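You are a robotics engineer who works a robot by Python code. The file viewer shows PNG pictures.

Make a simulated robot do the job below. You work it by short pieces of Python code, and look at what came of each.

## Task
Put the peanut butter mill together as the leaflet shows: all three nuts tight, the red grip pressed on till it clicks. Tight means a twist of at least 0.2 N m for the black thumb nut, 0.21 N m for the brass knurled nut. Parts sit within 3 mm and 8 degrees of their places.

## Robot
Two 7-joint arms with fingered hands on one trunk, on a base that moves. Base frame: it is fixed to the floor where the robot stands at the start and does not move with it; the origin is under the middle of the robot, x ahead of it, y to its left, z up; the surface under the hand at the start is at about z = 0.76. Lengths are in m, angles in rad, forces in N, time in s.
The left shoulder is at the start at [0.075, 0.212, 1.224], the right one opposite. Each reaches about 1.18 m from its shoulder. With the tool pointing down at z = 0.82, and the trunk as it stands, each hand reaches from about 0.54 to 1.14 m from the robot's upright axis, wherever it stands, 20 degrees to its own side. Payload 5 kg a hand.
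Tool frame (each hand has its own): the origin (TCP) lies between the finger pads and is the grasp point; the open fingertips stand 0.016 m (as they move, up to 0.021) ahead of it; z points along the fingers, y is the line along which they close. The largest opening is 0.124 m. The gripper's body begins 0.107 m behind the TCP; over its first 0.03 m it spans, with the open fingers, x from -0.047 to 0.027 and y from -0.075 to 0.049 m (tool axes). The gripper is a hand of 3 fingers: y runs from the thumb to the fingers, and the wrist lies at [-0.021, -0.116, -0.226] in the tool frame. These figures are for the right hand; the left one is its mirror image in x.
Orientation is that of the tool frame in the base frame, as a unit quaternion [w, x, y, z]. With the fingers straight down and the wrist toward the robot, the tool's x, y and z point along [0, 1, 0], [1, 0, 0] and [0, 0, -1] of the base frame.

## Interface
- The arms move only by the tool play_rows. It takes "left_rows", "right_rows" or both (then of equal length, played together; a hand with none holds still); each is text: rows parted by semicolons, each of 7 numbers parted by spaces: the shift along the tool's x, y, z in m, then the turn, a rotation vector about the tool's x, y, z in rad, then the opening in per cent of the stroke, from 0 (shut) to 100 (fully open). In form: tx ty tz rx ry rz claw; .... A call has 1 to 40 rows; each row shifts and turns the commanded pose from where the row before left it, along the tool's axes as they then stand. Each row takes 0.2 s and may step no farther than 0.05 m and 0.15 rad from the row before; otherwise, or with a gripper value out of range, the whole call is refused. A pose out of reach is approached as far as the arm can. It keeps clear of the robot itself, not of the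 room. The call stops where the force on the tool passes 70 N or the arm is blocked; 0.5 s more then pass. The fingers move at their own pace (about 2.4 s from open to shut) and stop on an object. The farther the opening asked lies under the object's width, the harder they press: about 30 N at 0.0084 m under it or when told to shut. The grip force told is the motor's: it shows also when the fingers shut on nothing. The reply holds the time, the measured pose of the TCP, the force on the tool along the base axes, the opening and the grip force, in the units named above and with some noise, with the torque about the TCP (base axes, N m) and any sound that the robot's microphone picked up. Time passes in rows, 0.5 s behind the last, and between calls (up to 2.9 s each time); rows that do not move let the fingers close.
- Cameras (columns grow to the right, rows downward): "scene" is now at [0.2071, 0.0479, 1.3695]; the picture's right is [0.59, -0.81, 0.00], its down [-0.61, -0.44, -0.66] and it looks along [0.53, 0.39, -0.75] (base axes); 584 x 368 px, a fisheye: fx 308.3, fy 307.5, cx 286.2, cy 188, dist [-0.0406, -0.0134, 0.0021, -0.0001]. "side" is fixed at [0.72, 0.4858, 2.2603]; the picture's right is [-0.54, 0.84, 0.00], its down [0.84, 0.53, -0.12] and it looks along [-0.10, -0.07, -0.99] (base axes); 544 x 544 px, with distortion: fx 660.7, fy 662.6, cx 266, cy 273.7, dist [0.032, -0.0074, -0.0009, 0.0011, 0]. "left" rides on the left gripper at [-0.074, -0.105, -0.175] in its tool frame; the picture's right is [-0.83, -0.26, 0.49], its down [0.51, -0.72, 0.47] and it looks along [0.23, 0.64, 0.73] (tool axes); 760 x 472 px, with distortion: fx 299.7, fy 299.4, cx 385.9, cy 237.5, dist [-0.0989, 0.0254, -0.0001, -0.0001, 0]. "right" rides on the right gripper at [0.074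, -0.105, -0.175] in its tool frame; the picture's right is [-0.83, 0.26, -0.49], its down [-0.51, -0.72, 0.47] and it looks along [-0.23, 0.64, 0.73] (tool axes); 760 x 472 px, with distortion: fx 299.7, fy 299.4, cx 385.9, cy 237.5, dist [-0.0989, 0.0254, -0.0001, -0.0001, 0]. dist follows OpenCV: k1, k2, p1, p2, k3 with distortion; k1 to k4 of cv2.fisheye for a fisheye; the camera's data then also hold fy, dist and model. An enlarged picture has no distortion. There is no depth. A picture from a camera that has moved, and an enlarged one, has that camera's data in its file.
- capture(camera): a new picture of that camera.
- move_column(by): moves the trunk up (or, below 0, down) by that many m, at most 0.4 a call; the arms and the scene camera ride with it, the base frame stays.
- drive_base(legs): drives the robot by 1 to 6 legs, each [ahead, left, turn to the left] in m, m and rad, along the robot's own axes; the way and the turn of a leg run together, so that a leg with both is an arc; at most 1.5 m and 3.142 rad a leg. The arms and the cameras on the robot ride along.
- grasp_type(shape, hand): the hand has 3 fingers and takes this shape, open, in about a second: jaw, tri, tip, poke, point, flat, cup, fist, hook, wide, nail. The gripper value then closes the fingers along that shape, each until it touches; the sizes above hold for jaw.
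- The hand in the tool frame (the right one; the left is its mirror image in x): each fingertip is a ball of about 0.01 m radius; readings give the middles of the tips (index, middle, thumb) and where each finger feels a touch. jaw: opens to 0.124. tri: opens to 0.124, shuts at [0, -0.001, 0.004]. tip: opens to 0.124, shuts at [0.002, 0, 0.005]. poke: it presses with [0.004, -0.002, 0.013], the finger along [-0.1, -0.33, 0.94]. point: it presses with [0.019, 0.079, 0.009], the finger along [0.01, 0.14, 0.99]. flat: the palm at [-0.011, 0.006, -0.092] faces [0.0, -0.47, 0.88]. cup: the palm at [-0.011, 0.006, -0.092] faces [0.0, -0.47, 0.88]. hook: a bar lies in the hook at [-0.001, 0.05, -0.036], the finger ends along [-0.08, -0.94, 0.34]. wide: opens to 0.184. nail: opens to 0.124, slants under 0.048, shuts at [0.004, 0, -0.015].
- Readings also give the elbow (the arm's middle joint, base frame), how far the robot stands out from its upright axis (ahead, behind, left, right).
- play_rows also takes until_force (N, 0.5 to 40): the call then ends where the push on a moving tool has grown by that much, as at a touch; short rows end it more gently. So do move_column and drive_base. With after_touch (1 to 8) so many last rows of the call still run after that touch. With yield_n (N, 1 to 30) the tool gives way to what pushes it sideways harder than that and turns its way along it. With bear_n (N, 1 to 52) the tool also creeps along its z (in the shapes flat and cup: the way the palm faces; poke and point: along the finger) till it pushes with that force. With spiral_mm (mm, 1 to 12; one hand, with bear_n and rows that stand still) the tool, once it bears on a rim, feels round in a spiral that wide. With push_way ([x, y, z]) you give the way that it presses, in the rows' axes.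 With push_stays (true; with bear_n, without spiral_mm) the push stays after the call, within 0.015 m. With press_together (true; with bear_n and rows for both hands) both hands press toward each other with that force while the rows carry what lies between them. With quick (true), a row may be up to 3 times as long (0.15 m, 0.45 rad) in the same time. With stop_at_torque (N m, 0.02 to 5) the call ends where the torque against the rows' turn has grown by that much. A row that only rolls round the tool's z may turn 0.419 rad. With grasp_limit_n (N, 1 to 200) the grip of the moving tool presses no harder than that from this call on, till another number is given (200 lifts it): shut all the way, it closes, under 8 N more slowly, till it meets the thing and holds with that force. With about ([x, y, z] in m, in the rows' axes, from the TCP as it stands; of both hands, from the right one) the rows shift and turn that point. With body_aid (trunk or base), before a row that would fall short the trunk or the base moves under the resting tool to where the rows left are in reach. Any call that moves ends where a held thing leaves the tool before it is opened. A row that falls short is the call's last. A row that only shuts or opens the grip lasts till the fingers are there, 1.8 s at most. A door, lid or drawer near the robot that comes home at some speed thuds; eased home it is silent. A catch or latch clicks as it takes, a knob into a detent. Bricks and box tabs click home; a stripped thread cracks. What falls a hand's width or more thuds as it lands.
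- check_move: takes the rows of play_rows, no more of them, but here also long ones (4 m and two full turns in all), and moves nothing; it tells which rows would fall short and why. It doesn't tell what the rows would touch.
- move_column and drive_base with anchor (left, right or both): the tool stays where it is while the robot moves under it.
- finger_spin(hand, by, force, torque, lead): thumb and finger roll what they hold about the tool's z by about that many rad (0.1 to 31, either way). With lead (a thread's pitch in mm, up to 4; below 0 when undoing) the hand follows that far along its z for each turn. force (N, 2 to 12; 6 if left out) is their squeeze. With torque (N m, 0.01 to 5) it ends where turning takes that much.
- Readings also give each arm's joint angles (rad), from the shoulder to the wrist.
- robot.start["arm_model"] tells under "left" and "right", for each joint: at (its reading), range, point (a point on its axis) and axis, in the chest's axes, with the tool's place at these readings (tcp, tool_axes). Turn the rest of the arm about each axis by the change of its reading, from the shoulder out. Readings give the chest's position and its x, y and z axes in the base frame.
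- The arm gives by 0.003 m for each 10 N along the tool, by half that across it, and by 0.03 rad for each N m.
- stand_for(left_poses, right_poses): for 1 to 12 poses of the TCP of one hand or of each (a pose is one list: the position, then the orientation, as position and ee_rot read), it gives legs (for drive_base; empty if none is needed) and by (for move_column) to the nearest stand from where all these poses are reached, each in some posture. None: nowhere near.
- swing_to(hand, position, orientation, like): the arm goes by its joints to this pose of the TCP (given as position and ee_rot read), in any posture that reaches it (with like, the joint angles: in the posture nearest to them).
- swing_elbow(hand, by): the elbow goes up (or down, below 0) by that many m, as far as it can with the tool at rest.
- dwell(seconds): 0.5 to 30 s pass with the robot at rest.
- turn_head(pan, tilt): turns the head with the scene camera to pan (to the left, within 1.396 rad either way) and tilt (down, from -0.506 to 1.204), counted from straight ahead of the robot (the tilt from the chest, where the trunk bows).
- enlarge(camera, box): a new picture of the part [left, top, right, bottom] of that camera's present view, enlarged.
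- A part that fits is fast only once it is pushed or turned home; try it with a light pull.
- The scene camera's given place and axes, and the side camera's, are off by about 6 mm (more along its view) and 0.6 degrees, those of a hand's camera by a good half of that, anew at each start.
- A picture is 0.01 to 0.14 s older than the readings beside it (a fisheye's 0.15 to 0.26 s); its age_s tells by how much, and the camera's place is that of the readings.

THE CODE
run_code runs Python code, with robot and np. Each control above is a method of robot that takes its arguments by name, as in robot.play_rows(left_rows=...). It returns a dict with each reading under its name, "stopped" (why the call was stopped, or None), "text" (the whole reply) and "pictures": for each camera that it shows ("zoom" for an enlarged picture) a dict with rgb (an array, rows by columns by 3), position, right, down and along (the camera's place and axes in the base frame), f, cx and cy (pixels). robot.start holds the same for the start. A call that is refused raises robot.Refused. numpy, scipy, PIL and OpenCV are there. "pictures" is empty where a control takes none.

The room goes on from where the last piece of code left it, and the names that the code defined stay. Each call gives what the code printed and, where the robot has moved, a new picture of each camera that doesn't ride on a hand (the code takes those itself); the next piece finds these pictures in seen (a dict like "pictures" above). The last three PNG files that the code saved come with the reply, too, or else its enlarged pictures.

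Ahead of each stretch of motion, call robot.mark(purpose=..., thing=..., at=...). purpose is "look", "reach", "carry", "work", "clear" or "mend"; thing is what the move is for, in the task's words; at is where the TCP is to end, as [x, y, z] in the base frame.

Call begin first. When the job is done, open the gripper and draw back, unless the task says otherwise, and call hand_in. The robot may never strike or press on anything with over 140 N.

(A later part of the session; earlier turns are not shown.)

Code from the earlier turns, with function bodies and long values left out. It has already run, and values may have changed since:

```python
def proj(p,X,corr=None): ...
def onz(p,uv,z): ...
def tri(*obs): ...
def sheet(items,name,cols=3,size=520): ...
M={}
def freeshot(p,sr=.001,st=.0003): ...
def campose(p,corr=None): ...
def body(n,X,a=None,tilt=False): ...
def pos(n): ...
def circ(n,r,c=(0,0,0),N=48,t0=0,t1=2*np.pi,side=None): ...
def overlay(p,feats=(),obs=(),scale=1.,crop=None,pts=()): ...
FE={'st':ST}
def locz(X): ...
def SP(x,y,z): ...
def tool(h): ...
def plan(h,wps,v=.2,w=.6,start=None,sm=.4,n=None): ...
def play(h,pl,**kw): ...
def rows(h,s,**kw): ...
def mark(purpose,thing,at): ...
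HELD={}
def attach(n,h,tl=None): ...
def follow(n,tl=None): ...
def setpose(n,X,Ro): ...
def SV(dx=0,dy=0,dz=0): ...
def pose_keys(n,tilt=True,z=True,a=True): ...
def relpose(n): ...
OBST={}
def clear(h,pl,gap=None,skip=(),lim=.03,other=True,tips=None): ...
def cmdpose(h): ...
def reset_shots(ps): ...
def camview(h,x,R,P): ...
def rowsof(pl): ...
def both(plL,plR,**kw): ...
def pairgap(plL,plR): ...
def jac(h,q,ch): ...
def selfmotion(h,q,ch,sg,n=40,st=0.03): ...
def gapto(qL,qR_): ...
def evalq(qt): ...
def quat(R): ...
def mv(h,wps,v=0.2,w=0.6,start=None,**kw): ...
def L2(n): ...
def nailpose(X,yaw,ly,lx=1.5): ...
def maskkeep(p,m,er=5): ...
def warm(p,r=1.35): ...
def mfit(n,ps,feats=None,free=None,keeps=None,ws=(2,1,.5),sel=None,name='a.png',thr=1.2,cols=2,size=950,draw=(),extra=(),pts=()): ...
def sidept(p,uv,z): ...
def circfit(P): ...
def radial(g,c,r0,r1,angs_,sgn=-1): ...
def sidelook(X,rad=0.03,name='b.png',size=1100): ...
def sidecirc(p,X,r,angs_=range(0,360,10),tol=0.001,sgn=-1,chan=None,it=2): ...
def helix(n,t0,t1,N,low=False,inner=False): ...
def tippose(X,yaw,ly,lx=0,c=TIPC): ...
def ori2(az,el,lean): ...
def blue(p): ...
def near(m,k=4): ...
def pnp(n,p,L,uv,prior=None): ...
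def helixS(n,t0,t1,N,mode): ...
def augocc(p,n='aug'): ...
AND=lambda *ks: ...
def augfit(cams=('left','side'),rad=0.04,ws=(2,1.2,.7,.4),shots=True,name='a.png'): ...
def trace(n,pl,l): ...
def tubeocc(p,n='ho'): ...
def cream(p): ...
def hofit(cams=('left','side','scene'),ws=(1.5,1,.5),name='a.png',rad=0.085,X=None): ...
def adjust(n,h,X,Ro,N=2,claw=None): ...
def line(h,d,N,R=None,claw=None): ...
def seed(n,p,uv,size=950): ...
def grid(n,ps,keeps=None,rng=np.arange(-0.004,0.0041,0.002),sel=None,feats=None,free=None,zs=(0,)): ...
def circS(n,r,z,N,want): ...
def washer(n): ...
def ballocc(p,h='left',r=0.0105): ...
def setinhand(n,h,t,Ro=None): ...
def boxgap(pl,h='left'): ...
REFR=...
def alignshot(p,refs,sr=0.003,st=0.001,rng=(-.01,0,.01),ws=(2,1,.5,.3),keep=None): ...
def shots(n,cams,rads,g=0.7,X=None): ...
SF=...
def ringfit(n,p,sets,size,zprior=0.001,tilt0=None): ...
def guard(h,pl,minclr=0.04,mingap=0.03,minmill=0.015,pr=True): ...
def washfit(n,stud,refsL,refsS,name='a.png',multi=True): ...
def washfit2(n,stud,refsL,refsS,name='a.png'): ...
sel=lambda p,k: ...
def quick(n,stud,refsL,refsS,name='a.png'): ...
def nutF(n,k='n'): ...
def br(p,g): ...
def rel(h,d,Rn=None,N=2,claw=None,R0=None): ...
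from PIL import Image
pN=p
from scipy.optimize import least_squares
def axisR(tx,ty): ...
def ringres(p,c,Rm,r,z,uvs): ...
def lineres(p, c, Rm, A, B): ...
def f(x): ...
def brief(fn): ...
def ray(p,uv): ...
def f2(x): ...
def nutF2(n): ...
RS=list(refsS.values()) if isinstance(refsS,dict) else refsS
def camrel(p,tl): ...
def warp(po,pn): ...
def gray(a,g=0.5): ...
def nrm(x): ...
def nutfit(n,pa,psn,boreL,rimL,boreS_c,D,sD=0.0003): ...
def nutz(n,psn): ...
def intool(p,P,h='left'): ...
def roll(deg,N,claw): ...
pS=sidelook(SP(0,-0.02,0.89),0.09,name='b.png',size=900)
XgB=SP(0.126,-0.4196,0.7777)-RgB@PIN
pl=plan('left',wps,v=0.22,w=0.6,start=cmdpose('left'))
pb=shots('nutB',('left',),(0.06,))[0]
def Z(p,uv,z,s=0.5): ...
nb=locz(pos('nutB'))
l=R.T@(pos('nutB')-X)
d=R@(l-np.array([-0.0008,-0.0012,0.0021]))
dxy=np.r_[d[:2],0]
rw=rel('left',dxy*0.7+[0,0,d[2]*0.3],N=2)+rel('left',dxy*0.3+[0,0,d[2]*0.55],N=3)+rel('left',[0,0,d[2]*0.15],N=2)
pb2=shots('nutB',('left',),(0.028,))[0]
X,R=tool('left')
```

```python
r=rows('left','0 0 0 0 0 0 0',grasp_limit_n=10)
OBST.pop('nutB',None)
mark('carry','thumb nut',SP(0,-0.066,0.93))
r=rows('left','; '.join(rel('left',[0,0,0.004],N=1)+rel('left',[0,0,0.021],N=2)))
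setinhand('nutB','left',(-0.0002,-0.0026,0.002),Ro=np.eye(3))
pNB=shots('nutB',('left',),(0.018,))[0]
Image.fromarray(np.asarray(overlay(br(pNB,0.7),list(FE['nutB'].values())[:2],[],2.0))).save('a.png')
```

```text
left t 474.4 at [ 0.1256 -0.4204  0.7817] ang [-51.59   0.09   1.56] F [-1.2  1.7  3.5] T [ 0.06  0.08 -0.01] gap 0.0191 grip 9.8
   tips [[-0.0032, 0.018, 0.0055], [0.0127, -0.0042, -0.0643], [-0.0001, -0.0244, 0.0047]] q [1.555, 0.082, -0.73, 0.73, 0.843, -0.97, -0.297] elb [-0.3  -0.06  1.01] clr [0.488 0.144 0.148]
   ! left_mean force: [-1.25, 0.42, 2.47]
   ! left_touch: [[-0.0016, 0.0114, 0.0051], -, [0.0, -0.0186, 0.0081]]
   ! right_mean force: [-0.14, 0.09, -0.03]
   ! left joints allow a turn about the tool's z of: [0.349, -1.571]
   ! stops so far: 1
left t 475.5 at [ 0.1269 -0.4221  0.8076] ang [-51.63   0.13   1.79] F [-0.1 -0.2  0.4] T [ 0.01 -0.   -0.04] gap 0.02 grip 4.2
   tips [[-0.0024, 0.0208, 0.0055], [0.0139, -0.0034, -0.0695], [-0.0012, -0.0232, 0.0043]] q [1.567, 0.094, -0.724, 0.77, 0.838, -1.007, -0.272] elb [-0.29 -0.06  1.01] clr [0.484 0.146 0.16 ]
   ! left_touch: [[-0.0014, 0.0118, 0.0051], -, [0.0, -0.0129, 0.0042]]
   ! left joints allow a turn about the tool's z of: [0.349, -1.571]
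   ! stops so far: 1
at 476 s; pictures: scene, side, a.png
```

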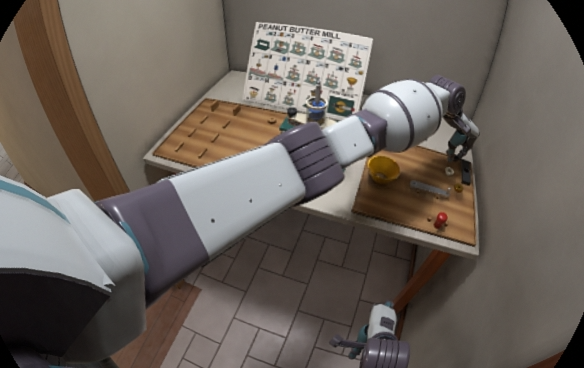

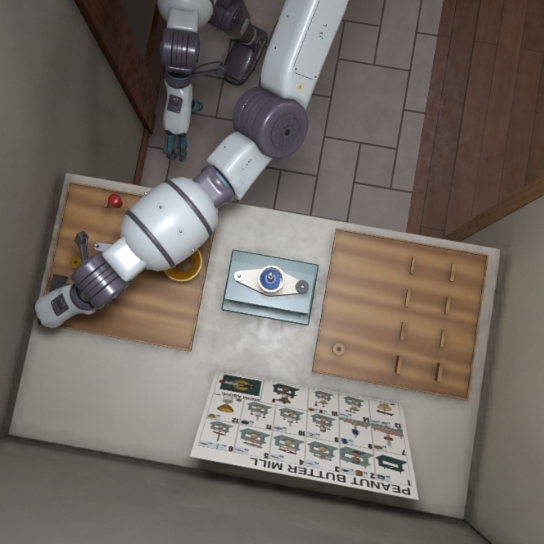

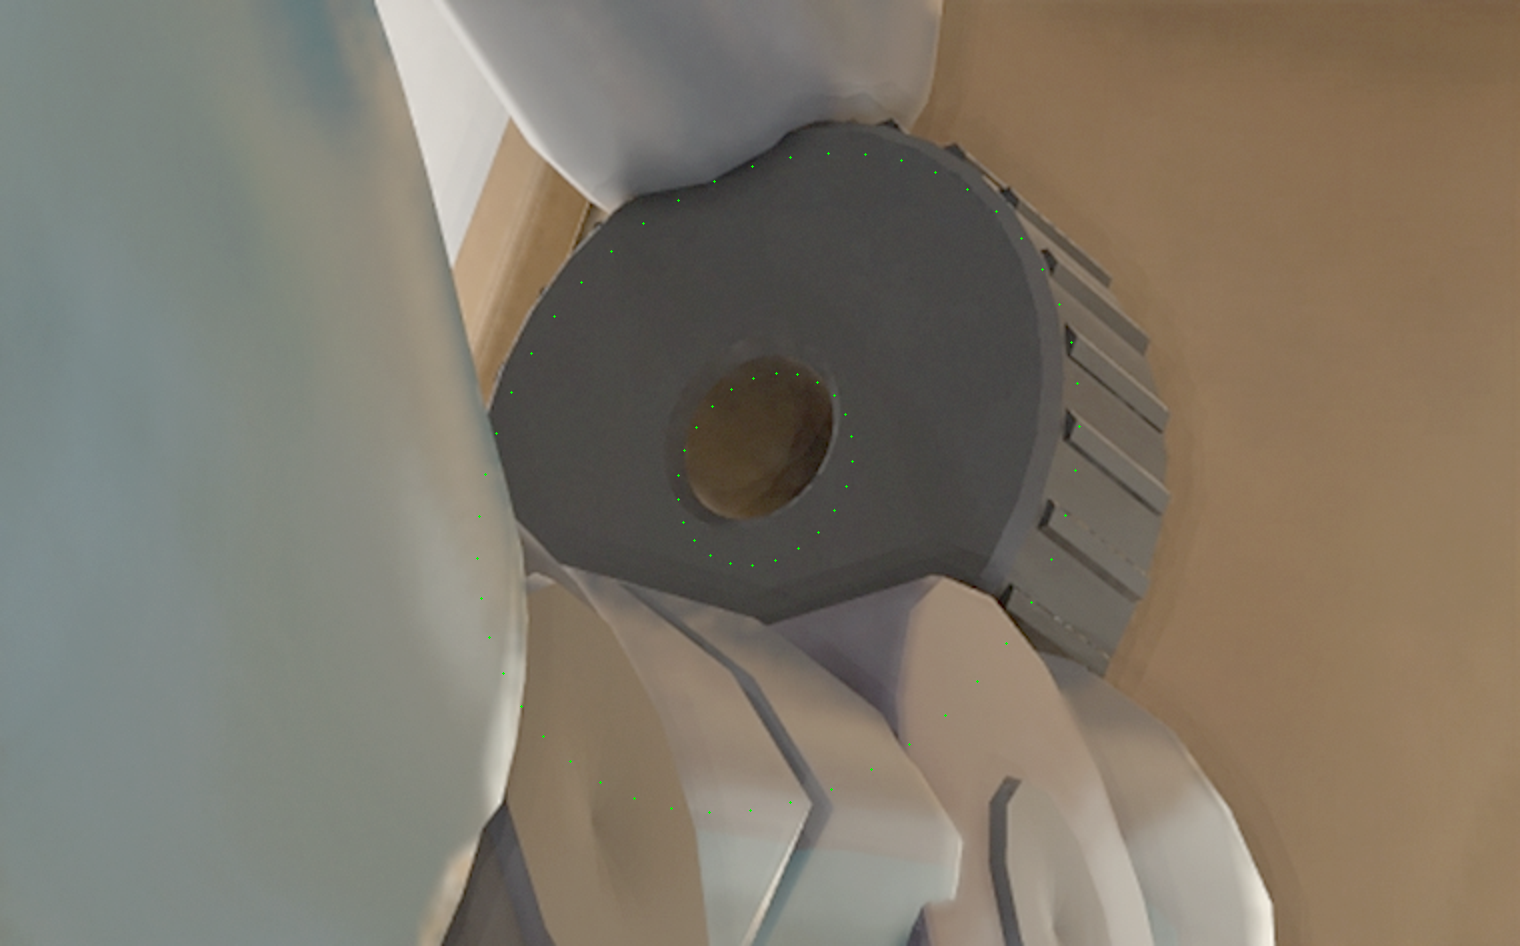

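```python
def H(a,s=0.5): return (np.array(a,float)+0.5)*s-0.5
rimI=H([(860,136),(925,160),(985,212),(1025,290),(1041,380),(1030,470),(985,565)])
rimO=H([(880,126),(950,155),(1010,212),(1050,295),(1064,385),(1052,480),(1003,588),(600,228),(545,295),(510,360),(492,408)])
boreO=H([(768,337),(720,353),(682,397),(666,452),(677,500),(725,528),(780,515),(822,472),(842,410),(822,355)])
kn=[((1052,266),(1143,352)),((1073,346),(1165,432)),((1070,438),(1163,514)),((1044,526),(1138,600))]
X,R=tool('left'); c0=pos('nutB')
def f2(x):
    c=c0+x[:3]*1e-3; Rm=axisR(x[3],x[4]); l=R.T@(c-X)
    return np.r_[ringres(pNB,c,Rm,0.0128*x[5],0,rimI),ringres(pNB,c,Rm,0.0134*x[5],-0.0005,rimO),ringres(pNB,c,Rm,x[6]*1e-3,0,boreO),[lineres(pNB,c,Rm,H(a),H(b)) for a,b in kn],(l[1]+0.0007)/0.0002,(x[5]-1)/0.002]
s=least_squares(f2,[0,0,0,0,0,1,3.9],x_scale=[1,1,1,.05,.05,.05,1],jac='3-point')
print(np.round(s.x,3),np.round(s.fun,1))
c=c0+s.x[:3]*1e-3; Rm=axisR(s.x[3],s.x[4])
print('in tool',R.T@(c-X),'axis in tool',R.T@Rm[:,2],'tilt deg',np.degrees(np.arccos(Rm[2,2])))
setpose('nutB',c,Rm); attach('nutB','left'); DNB=np.linalg.norm(c-campose(pNB)[1]); print(DNB)
tN=HELD['nutB'][2]
for yw in (-30,-25,-20,-10,0,5,10):
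    R1=ori2(yw,2.0,0); Xn=SP(-0.0001,-0.0662,0.9085)-R1@tN
    p_=plan('left',[(Xn,R1)],start=(Xn+SV(0,0,0.03),R1)); print(yw,end=' '); clear('left',p_,gap=0.034,skip=('stack','studR','deck','legR')); print('   ',boxgap(p_))
```

```text
[ 2.023 -0.719 -0.708  0.012  0.022  0.998  3.989] [ 0.4 -1.  -2.3 -2.9 -0.9  0.7 -0.9  2.   0.6 -0.8 -1.1  0.7  2.3  2.3  0.3 -0.4 -1.3 -1.6  0.5  1.1 -0.1 -0.3  0.2 -0.8 -0.8 -1.1  0.1  1.   2.3  2.5 -0.6 -0.7  1.  -1.1]
in tool [ 0.0001 -0.0005  0.0028] axis in tool [-0.0026  0.0561 -0.9984] tilt deg 1.4302852906334191
0.21894441657192384
-30 clear: shaft 23.3 mm (row 3), burr 27.0 mm (row 3), aug 19.2 mm (row 3), tube 12.4 mm (row 3)
    [np.float64(7.5), np.float64(13.5)]
-25 clear: shaft 23.9 mm (row 3), burr 29.4 mm (row 3), aug 22.8 mm (row 3), tube 16.1 mm (row 3)
    [np.float64(10.1), np.float64(16.2)]
-20 clear: shaft 24.4 mm (row 3), aug 26.4 mm (row 3), tube 19.8 mm (row 3)
    [np.float64(12.1), np.float64(18.4)]
-10 clear: shaft 24.5 mm (row 3), aug 29.5 mm (row 3), tube 21.9 mm (row 3)
    [np.float64(15.0), np.float64(21.4)]
0 clear: shaft 23.6 mm (row 3), aug 25.4 mm (row 3), tube 17.8 mm (row 3)
    [np.float64(16.1), np.float64(22.3)]
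5 clear: shaft 22.7 mm (row 3), aug 22.8 mm (row 3), tube 15.2 mm (row 3)
    [np.float64(15.9), np.float64(22.1)]
10 clear: shaft 21.4 mm (row 3), aug 20.3 mm (row 3), tube 12.7 mm (row 3)
    [np.float64(15.3), np.float64(21.3)]
at 476 s; pictures: none, as the robot has not moved
```

```python
R1=ori2(-20,2.8,0.0)
Xa=SP(-0.0001,-0.0662,0.9072+0.0142+0.004)-R1@tN
wps=[(SP(0.122,-0.40,0.87),ori2(-50,2,0)),(SP(0.07,-0.22,0.96),ori2(-32,2.5,0)),(Xa+SV(0.004,-0.012,0.035),R1,{'v':0.12}),(Xa,R1,{'v':0.06})]
pl=plan('left',wps,v=0.2,w=0.5,start=cmdpose('left'))
guard('left',pl); clear('left',pl,gap=0.028); print(boxgap(pl))
mark('carry','thumb nut',Xa)
r=play('left',pl)
follow('nutB'); relpose('nutB')
RR=list(REFR.values()) if isinstance(REFR,dict) else REFR
print(list(REFR.keys()))
pp=shots('nutB',('left',),(0.085,0.014),0.6); psn=shots('nutB',('scene',),(0.05,),0.6)[0]
alignshot(pp[0],RR,0.002,0.002)
sheet([overlay(pp[0],RR,[],1.25),overlay(pp[1],list(FE['nutB'].values())[:2]+list(SF['sR'].values()),[],1.25),overlay(psn,RS+list(SF['sR'].values()),[],1.6)],'a.png',2,950)
```

```text
guard: rows 19 clr [0.18  0.15  0.163] armgap 0.244 mill 0.047(row 19) margin 0.51(j2) err 0.0000 q [ 1.16  0.77 -0.47  1.86  0.71 -1.42  0.46]
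clear: studR 14.7 mm (row 19), stack 20.2 mm (row 19), aug 26.7 mm (row 19), tube 19.9 mm (row 19), bush 24.2 mm (row 1), bridge 23.2 mm (row 1)
[np.float64(19.3), np.float64(18.4)]
left t 479.6 at [ 0.0013 -0.0655  0.9301] ang [-20.43  -0.12   2.51] F [ 0.8  0.2 -0.4] T [ 0.04  0.02 -0.02] gap 0.0213 grip 4.1
   tips [[-0.0019, 0.0191, 0.0043], [0.0135, -0.0043, -0.0693], [0.0, -0.0231, 0.0036]] q [1.176, 0.777, -0.478, 1.848, 0.719, -1.421, 0.461] elb [-0.39  0.29  0.97] clr [0.178 0.456 0.203]
   ! left_touch: [[-0.0008, 0.012, 0.0053], -, [0.0001, -0.0145, 0.0044]]
   ! left joints allow a turn about the tool's z of: [3.491, -1.047]
   ! stops so far: 1
nutB at [ 0.001  -0.0652  0.9273] yaw 8.18 top leans (x,y) deg [ 0.57 -0.51]
['far', 'R', 'near', 'ring', 'ringi']
align left support 37 of 63 [-1.  -0.5  1.7 -0.6 -1.  -0.3] res 0.76
at 480 s; pictures: scene, side, a.png
```

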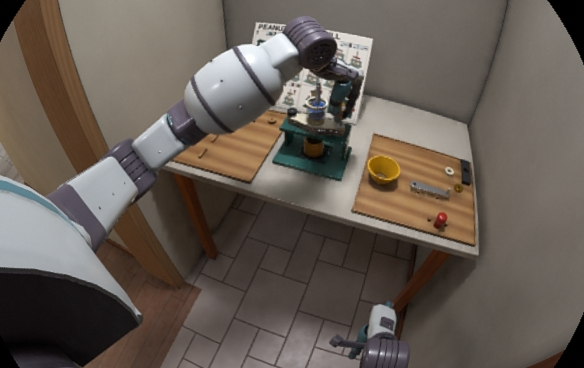

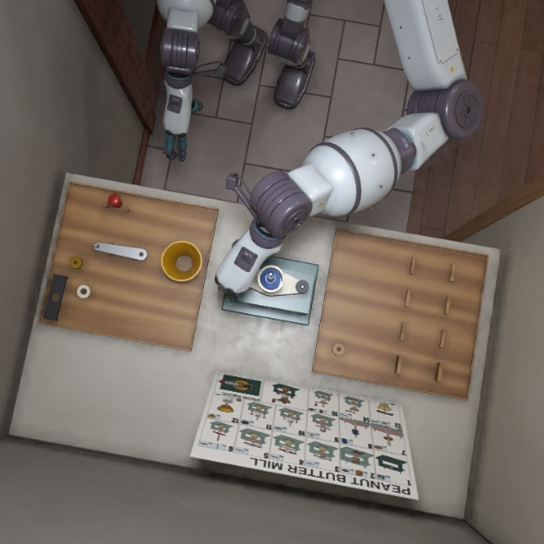

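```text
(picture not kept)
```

```python
pa=pp[1]
def Hs(a,ox_=950): return (np.array(a,float)-[ox_,0]+0.5)/1.25-0.5
boreL=Hs([(1425,224),(1385,238),(1355,272),(1342,317),(1354,360),(1394,383),(1440,370),(1473,332),(1485,287),(1465,240)])
rimL=Hs([(1560,64),(1612,104),(1652,165),(1671,245),(1666,320),(1646,383),(1620,430),(1280,135),(1240,190),(1210,250)])
nutfit('nutB',pa,None,boreL,rimL,None,DNB)
psz=shots('nutB',('scene',),(0.04,),0.6)[0]
alignshot(psz,RS[:2]+list(SF['sR'].values()),0.002,0.0005)
c=proj(psz,pos('nutB')[None])[0]; ox,oy=int(c[0]-65),int(c[1]-45)
fs=[FE['nutB'][k] for k in('ro','ob')]+list(SF['sR'].values())
sheet([overlay(pa,fs+[FE['nutB']['ri']],[],1.25),overlay(psz,fs,[],7.0,[ox,oy,ox+130,oy+140])],'a.png',2,950)
```

```text
[ 0.24   0.893  1.237 -0.002 -0.016  1.019  1.01 ] [ 1.2  1.8  1.1  0.4 -0.2 -0.  -0.2 -1.2 -1.  -1.5  0.2 -1.4 -0.7  0.8  1.8  1.6  0.3  1.6 -1.3 -3.  -0.2 -1.6 -0. ]
nutB at [ 0.0016 -0.0645  0.9286] yaw 8.18 top leans (x,y) deg [-0.23 -0.01]
align scene support 25 of 57 [-1.   4.  -0.6  0.3  0.1 -0.2] res 1.54
at 480 s; pictures: a.png
```

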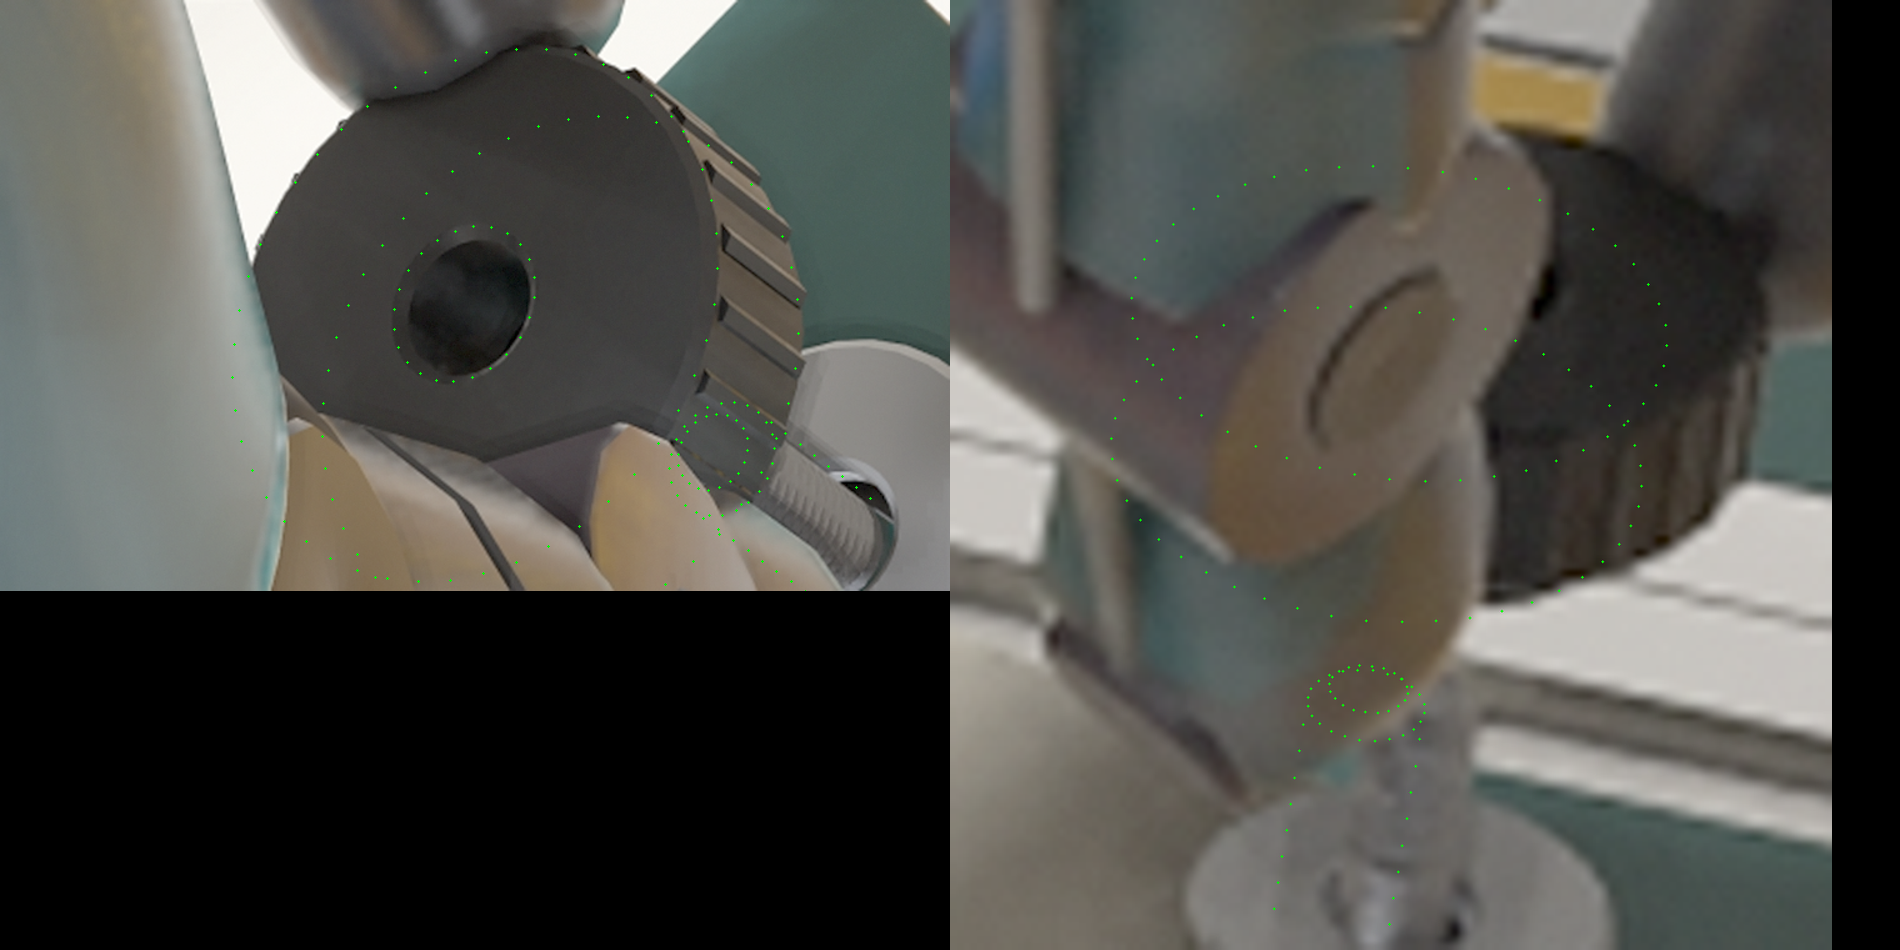

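```python
brief(reset_shots); brief(freeshot)
cW,rW,eW=sidecirc(pS,SP(-0.0001,-0.0662,0.8928),0.0108); print(locz(cW) if np.linalg.norm(cW[:2])>0.3 else cW,rW,eW)
def unshot(p):
    q=dict(p); q['shot']='n%d'%np.random.randint(1e9); return q
psz=unshot(psz)
c=proj(psz,pos('nutB')[None])[0]; ox,oy=int(c[0]-65),int(c[1]-45)
p0=unshot(pp[0])
sheet([overlay(pp[0],RR,[],3.0,[330,140,640,450]),overlay(psz,fs,[],7.0,[ox,oy,ox+130,oy+140])],'a.png',2,950)
```

```text
reset_shots (ps) . ps GET_ITER to L5 p range + NULL 6 . GET_ITER to L4 i shot + NULL p . FORMAT_SIM '_' i FORMAT_SIM BUILD_STRI M CONTAINS_O to L3 to L2 INIT get + NULL|self p 'cam' BINARY_SUB 0.0 BUILD_LIST 6 * . i BINARY_SUB M shot + NULL p . FORMAT_SIM '_' i FORMAT_SIM BUILD_STRI STORE_SUBS to L2 END_FOR POP_TOP to L1 END_FOR POP_TOP None
freeshot (p, sr=0.001, st=0.0003) . shot + NULL p . s range + NULL 6 . GET_ITER i SWAP BUILD_LIST SWAP GET_ITER to L2 i, s FORMAT_SIM '_' i FORMAT_SIM BUILD_STRI LIST_APPEN to L1 END_FOR POP_TOP ks i enumerate + NULL ks . GET_ITER to L6 UNPACK_SEQ i, k M setdefault + NULL|self k 0.0 . POP_TOP 0.0 i 3 bool(<) to L4 sr to L5 st BUILD_TUPL PRI k STORE_SUBS to L3 END_FOR POP_TOP ks RETURN_VAL SWAP POP_TOP SWAP i RERAISE
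[-0.0016 -0.0656  0.8928] 0.01046027205809135 1.3867830428732277e-05
at 480 s; pictures: a.png
```

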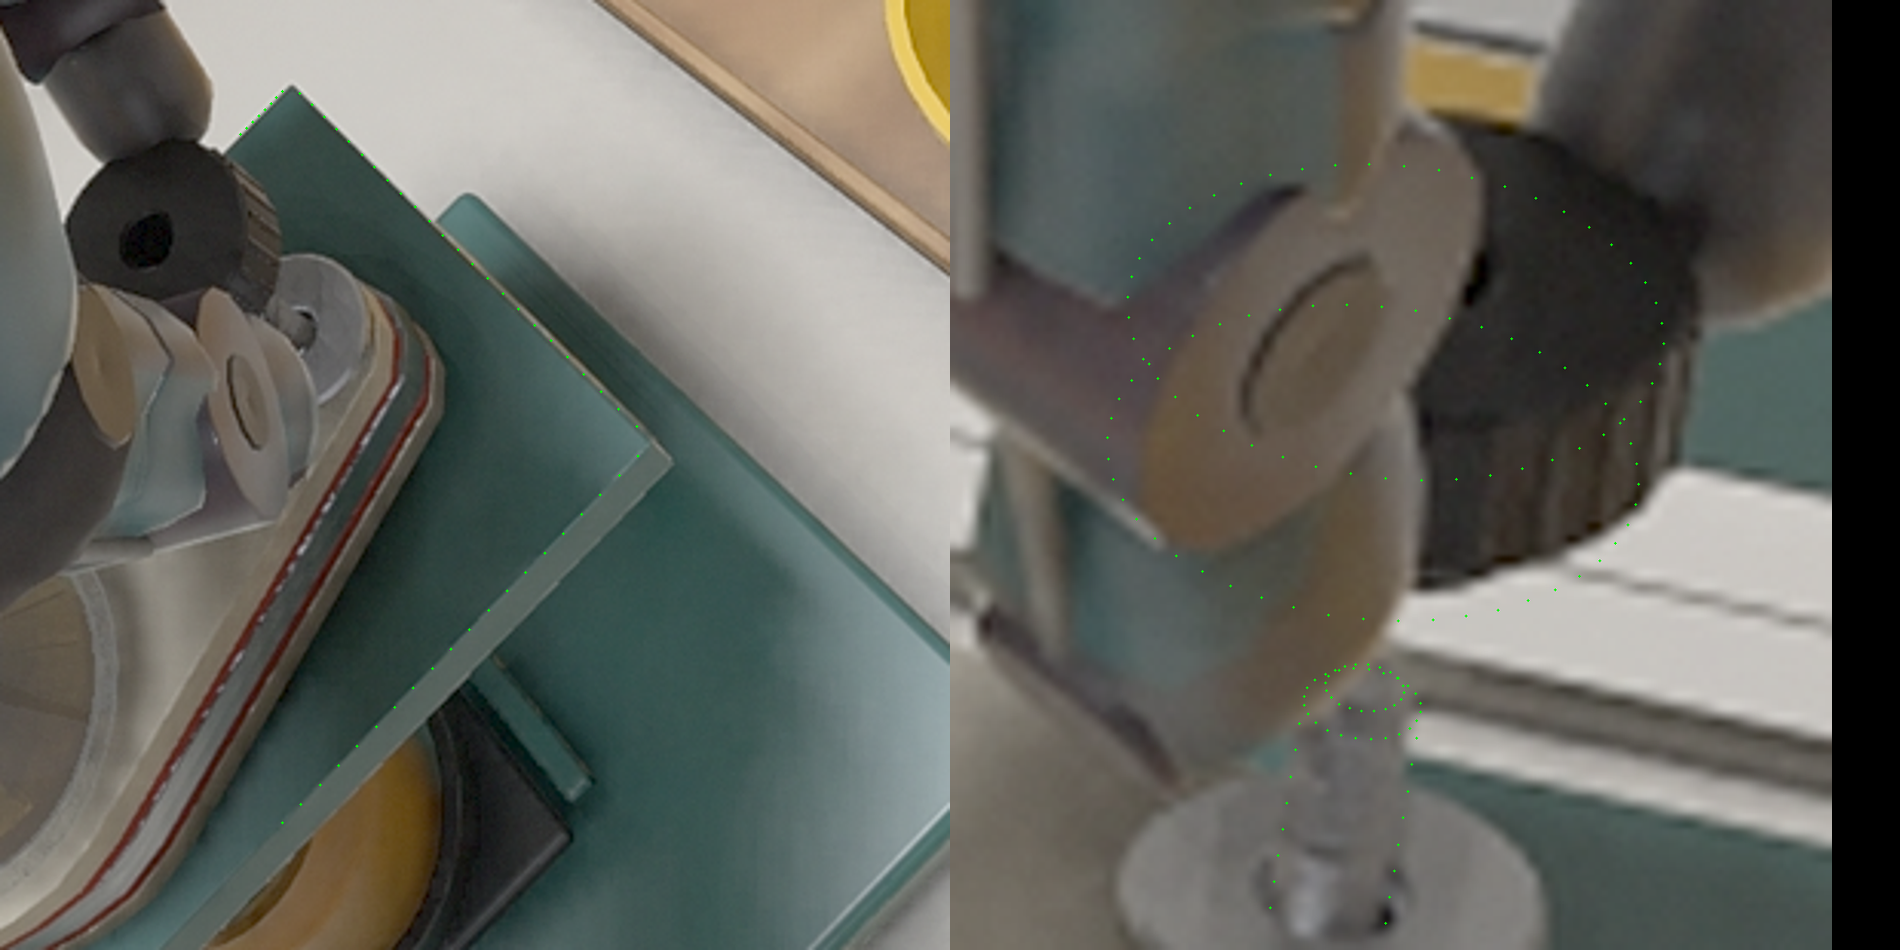

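```python
pz=shots('nutB',('left',),(0.011,),0.6,X=SP(-0.0001,-0.0662,0.897))[0]
print(pz['shot'],pa['shot'],pp[0]['shot'])
wash=circ('st',0.0108,(-0.0001,-0.0662,0.8928)) if False else None
class_=None
def fixedcirc(c,r,N=48):
    t=np.linspace(0,2*np.pi,N,endpoint=False)
    return np.array([SP(c[0]+r*np.cos(a),c[1]+r*np.sin(a),c[2]) for a in t])
pts=np.r_[fixedcirc((-0.0001,-0.0662,0.8928),0.011),fixedcirc((-0.0001,-0.0662,0.8928),0.003,24)]
pz2=unshot(shots('nutB',('scene',),(0.03,),0.6,X=SP(-0.0001,-0.0662,0.91))[0])
c=proj(pz2,SP(-0.0001,-0.0662,0.911)[None])[0]; ox,oy=int(c[0]-100),int(c[1]-130)
sheet([overlay(pz,list(SF['sR'].values()),[],1.25,None,pts),overlay(pz2,fs,[],3.6,[ox,oy,ox+220,oy+260],pts)],'a.png',2,950)
```

```text
left@t479.6 left@t479.6 left@t479.6
at 480 s; pictures: a.png
```

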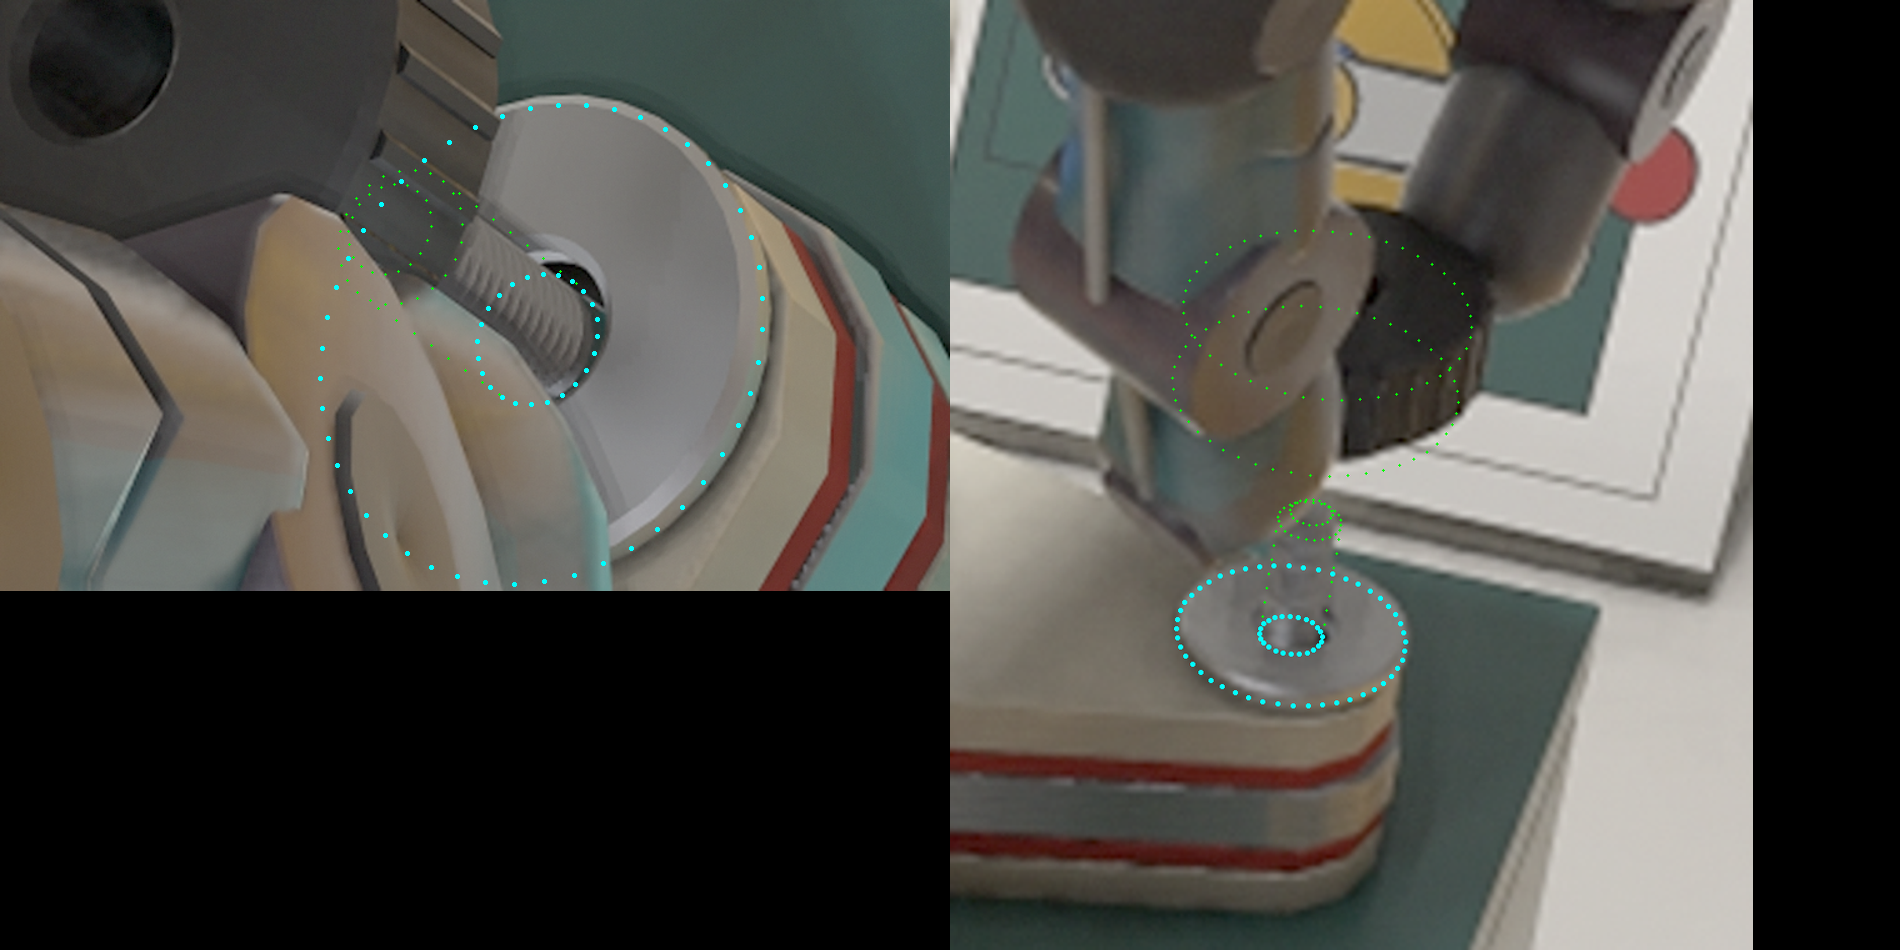

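```python
c=proj(psz,pos('nutB')[None])[0]; ox,oy=int(c[0]-65),int(c[1]-45)
uS=np.array([(1490-66-950+0.5)/7-0.5+ox,(273+0.5)/7-0.5+oy]); uL=proj(pa,pos('nutB')[None])[0]
P,e=tri((pa,uL),(psz,uS)); print(locz(P),e)
print('cams',locz(campose(pa)[1]),locz(campose(psz)[1]))
for z in (0.925,0.9275,0.93,0.9325,0.935): print(z,locz(onz(pa,uL,z)),locz(onz(psz,uS,z)))
print(M['nutB.rx'],M['nutB.ry'],M['nutB.a'])
pq=shots('nutB',('side',),(0.05,),0.7)[0]
sheet([overlay(unshot(pq),fs,[],1.7)],'a.png',1,950)
```

```text
[-0.003  -0.0654  0.9346] [0. 0.]
cams [-0.1301 -0.0915  1.1014] [-0.6352 -0.16    1.3679]
0.925 [ 0.0043 -0.0639  0.925 ] [ 0.011  -0.0634  0.925 ]
0.9275 [ 0.0024 -0.0643  0.9275] [ 0.0073 -0.0639  0.9275]
0.93 [ 0.0005 -0.0647  0.93  ] [ 0.0037 -0.0645  0.93  ]
0.9325 [-0.0014 -0.0651  0.9325] [ 0.     -0.065   0.9325]
0.935 [-0.0034 -0.0655  0.935 ] [-0.0036 -0.0655  0.935 ]
-0.00036303259666957345 -0.004023441248007011 0.5447738728157584
at 480 s; pictures: a.png
```

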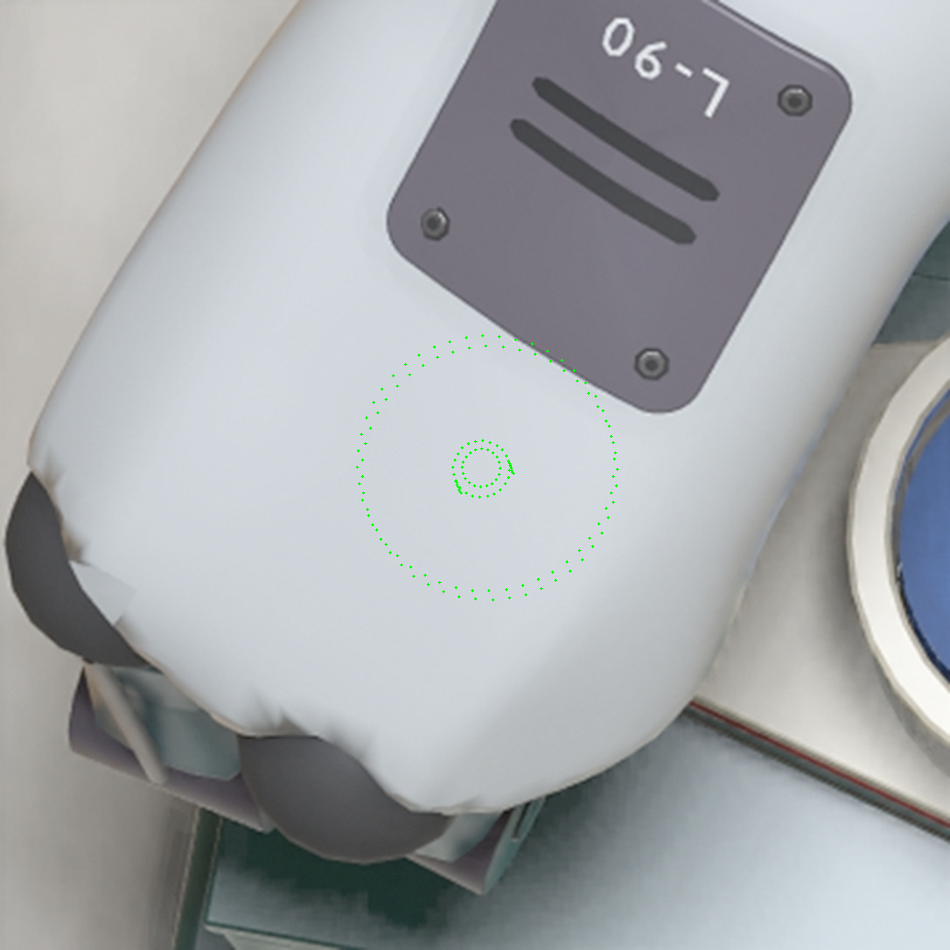

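```python
from scipy.ndimage import map_coordinates,gaussian_filter
def edgepts(p,U,Nn,w=8,sig=1.0,sign=0):
    g=gaussian_filter(np.asarray(p['rgb']).astype(float).mean(2),sig); out=[]
    s=np.arange(-w,w+.01,0.25)
    for u,n in zip(U,Nn):
        v=map_coordinates(g,[u[1]+s*n[1],u[0]+s*n[0]],order=1); dv=np.gradient(v)
        i=np.argmax(np.abs(dv) if sign==0 else sign*dv); out.append((s[i],abs(dv[i])*4))
    return np.array(out)
# ribs: the dark top ends are crisp marks; compare pictures side by side at one scale
pAh=dict(pN); pAh['rgb']=warp(br(pN,0.6),pa)
pBh=dict(pNB); pBh['rgb']=warp(br(pNB,0.8),pa)
def N8(x): 
    x=np.asarray(x).astype(float).mean(2); lo,hi=np.percentile(x[120:330,260:520],[2,98]); return np.clip((x-lo)/(hi-lo)*120+20,0,255)
a,b,c_=N8(pAh['rgb']),N8(pa['rgb']),N8(pBh['rgb'])
im1=np.stack([a,b,b],2).astype(np.uint8); im2=np.stack([c_,b,b],2).astype(np.uint8)
Image.fromarray(np.concatenate([im1[:,170:700],im2[:,170:700]],1)).resize((1908,850),Image.LANCZOS).save('a.png')
```

```text
at 480 s; pictures: a.png
```

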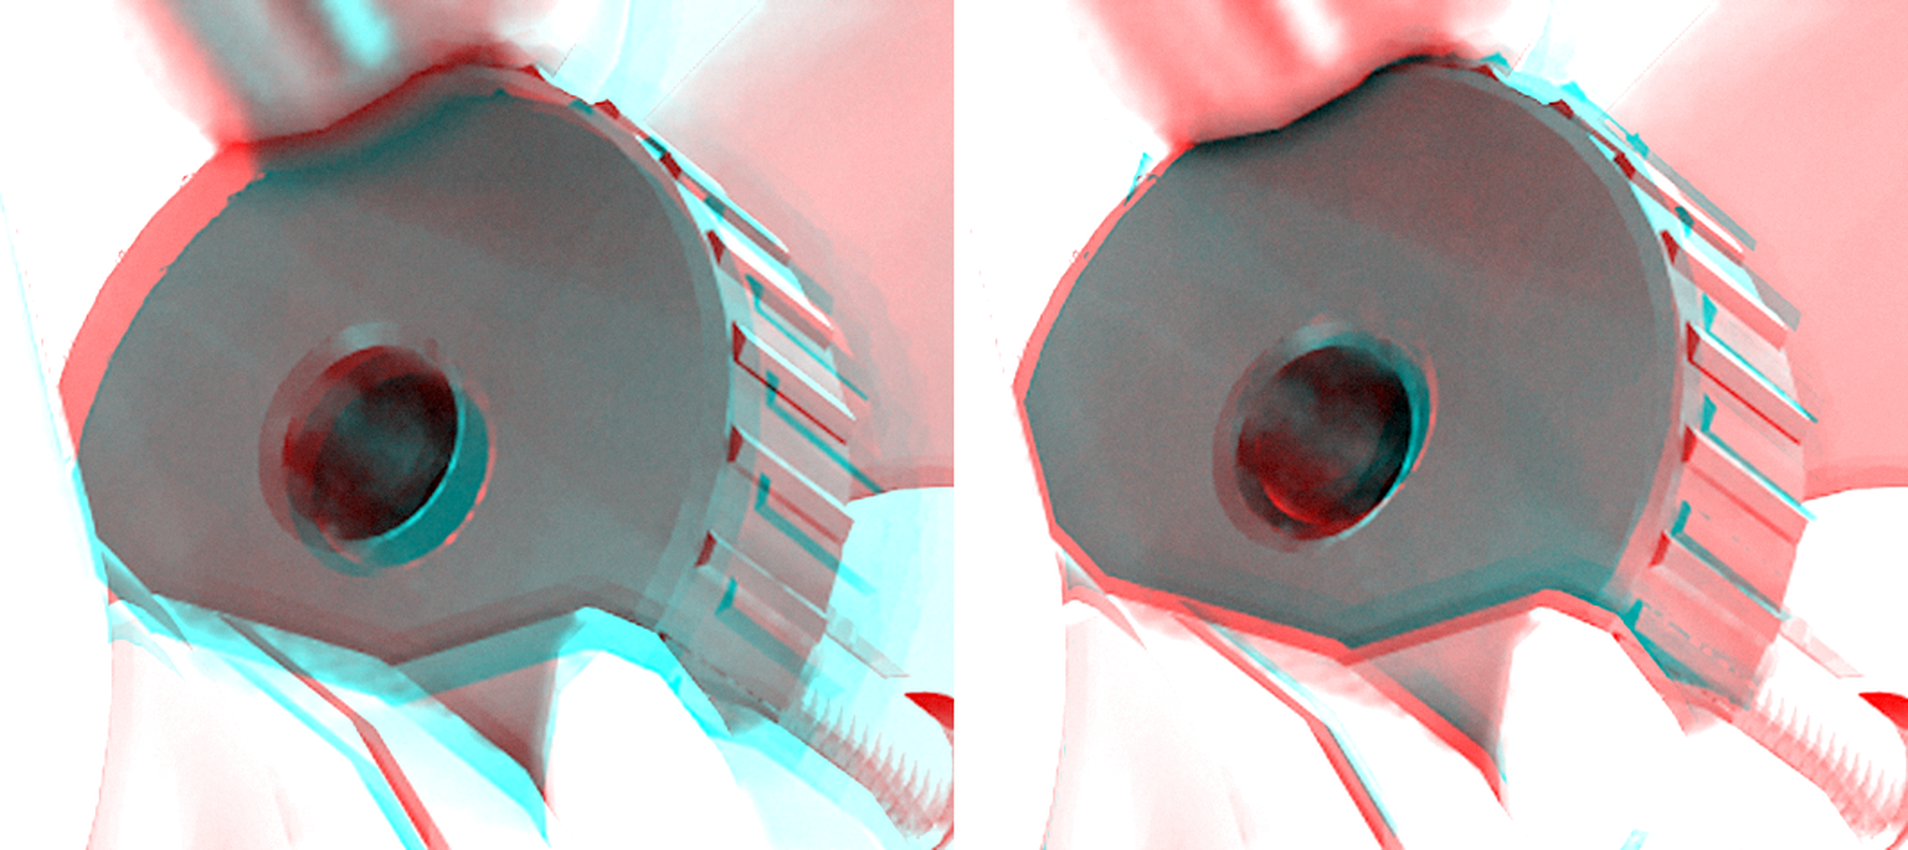

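```python
body('wR',SP(-0.0001,-0.0662,0.8928)) if 'wR.x' not in M else None
setpose('wR',SP(-0.0001,-0.0664,0.8928),np.eye(3))
wF=circ('wR',0.0113,(0,0,-0.0004),48)
nAF=circ('nutA',0.0134,(0,0,-0.0005),48)
pw=unshot(shots('nutB',('left',),(0.12,),0.6,X=SP(0,-0.045,0.90))[0])
o=alignshot(pw,RR+[wF]+[FE['ho'][k] for k in FE['ho']][:0],0.003,0.005,ws=(2,1,0.5,0.4))
print('cam',locz(campose(pw)[1]),list(FE['ho'].keys()))
psw=unshot(shots('nutB',('scene',),(0.06,),0.6,X=SP(0,-0.04,0.91))[0])
o2=alignshot(psw,RS+[wF],0.001,0.0005,rng=(0,),ws=(1,0.6,0.5))
sheet([overlay(pw,RR+[wF,nAF]+list(FE['ho'].values()),[],2.5)],'a.png',1,1900)
sheet([overlay(psw,RS+[wF]+fs,[],3.2)],'b.png',1,1870)
```

```text
align left support 37 of 92 [-0.6 -0.5  2.7 -0.6 -0.9 -0.4] res 1.36
cam [-0.1302 -0.0915  1.1014] ['e0', 'e1', 'e2', 'e3', 'hL', 'hR', 'ro', 'ri']
align scene support 71 of 164 [-0.1 -0.8  1.6 -0.1  0.2 -0.3] res 1.77
at 480 s; pictures: a.png, b.png
```

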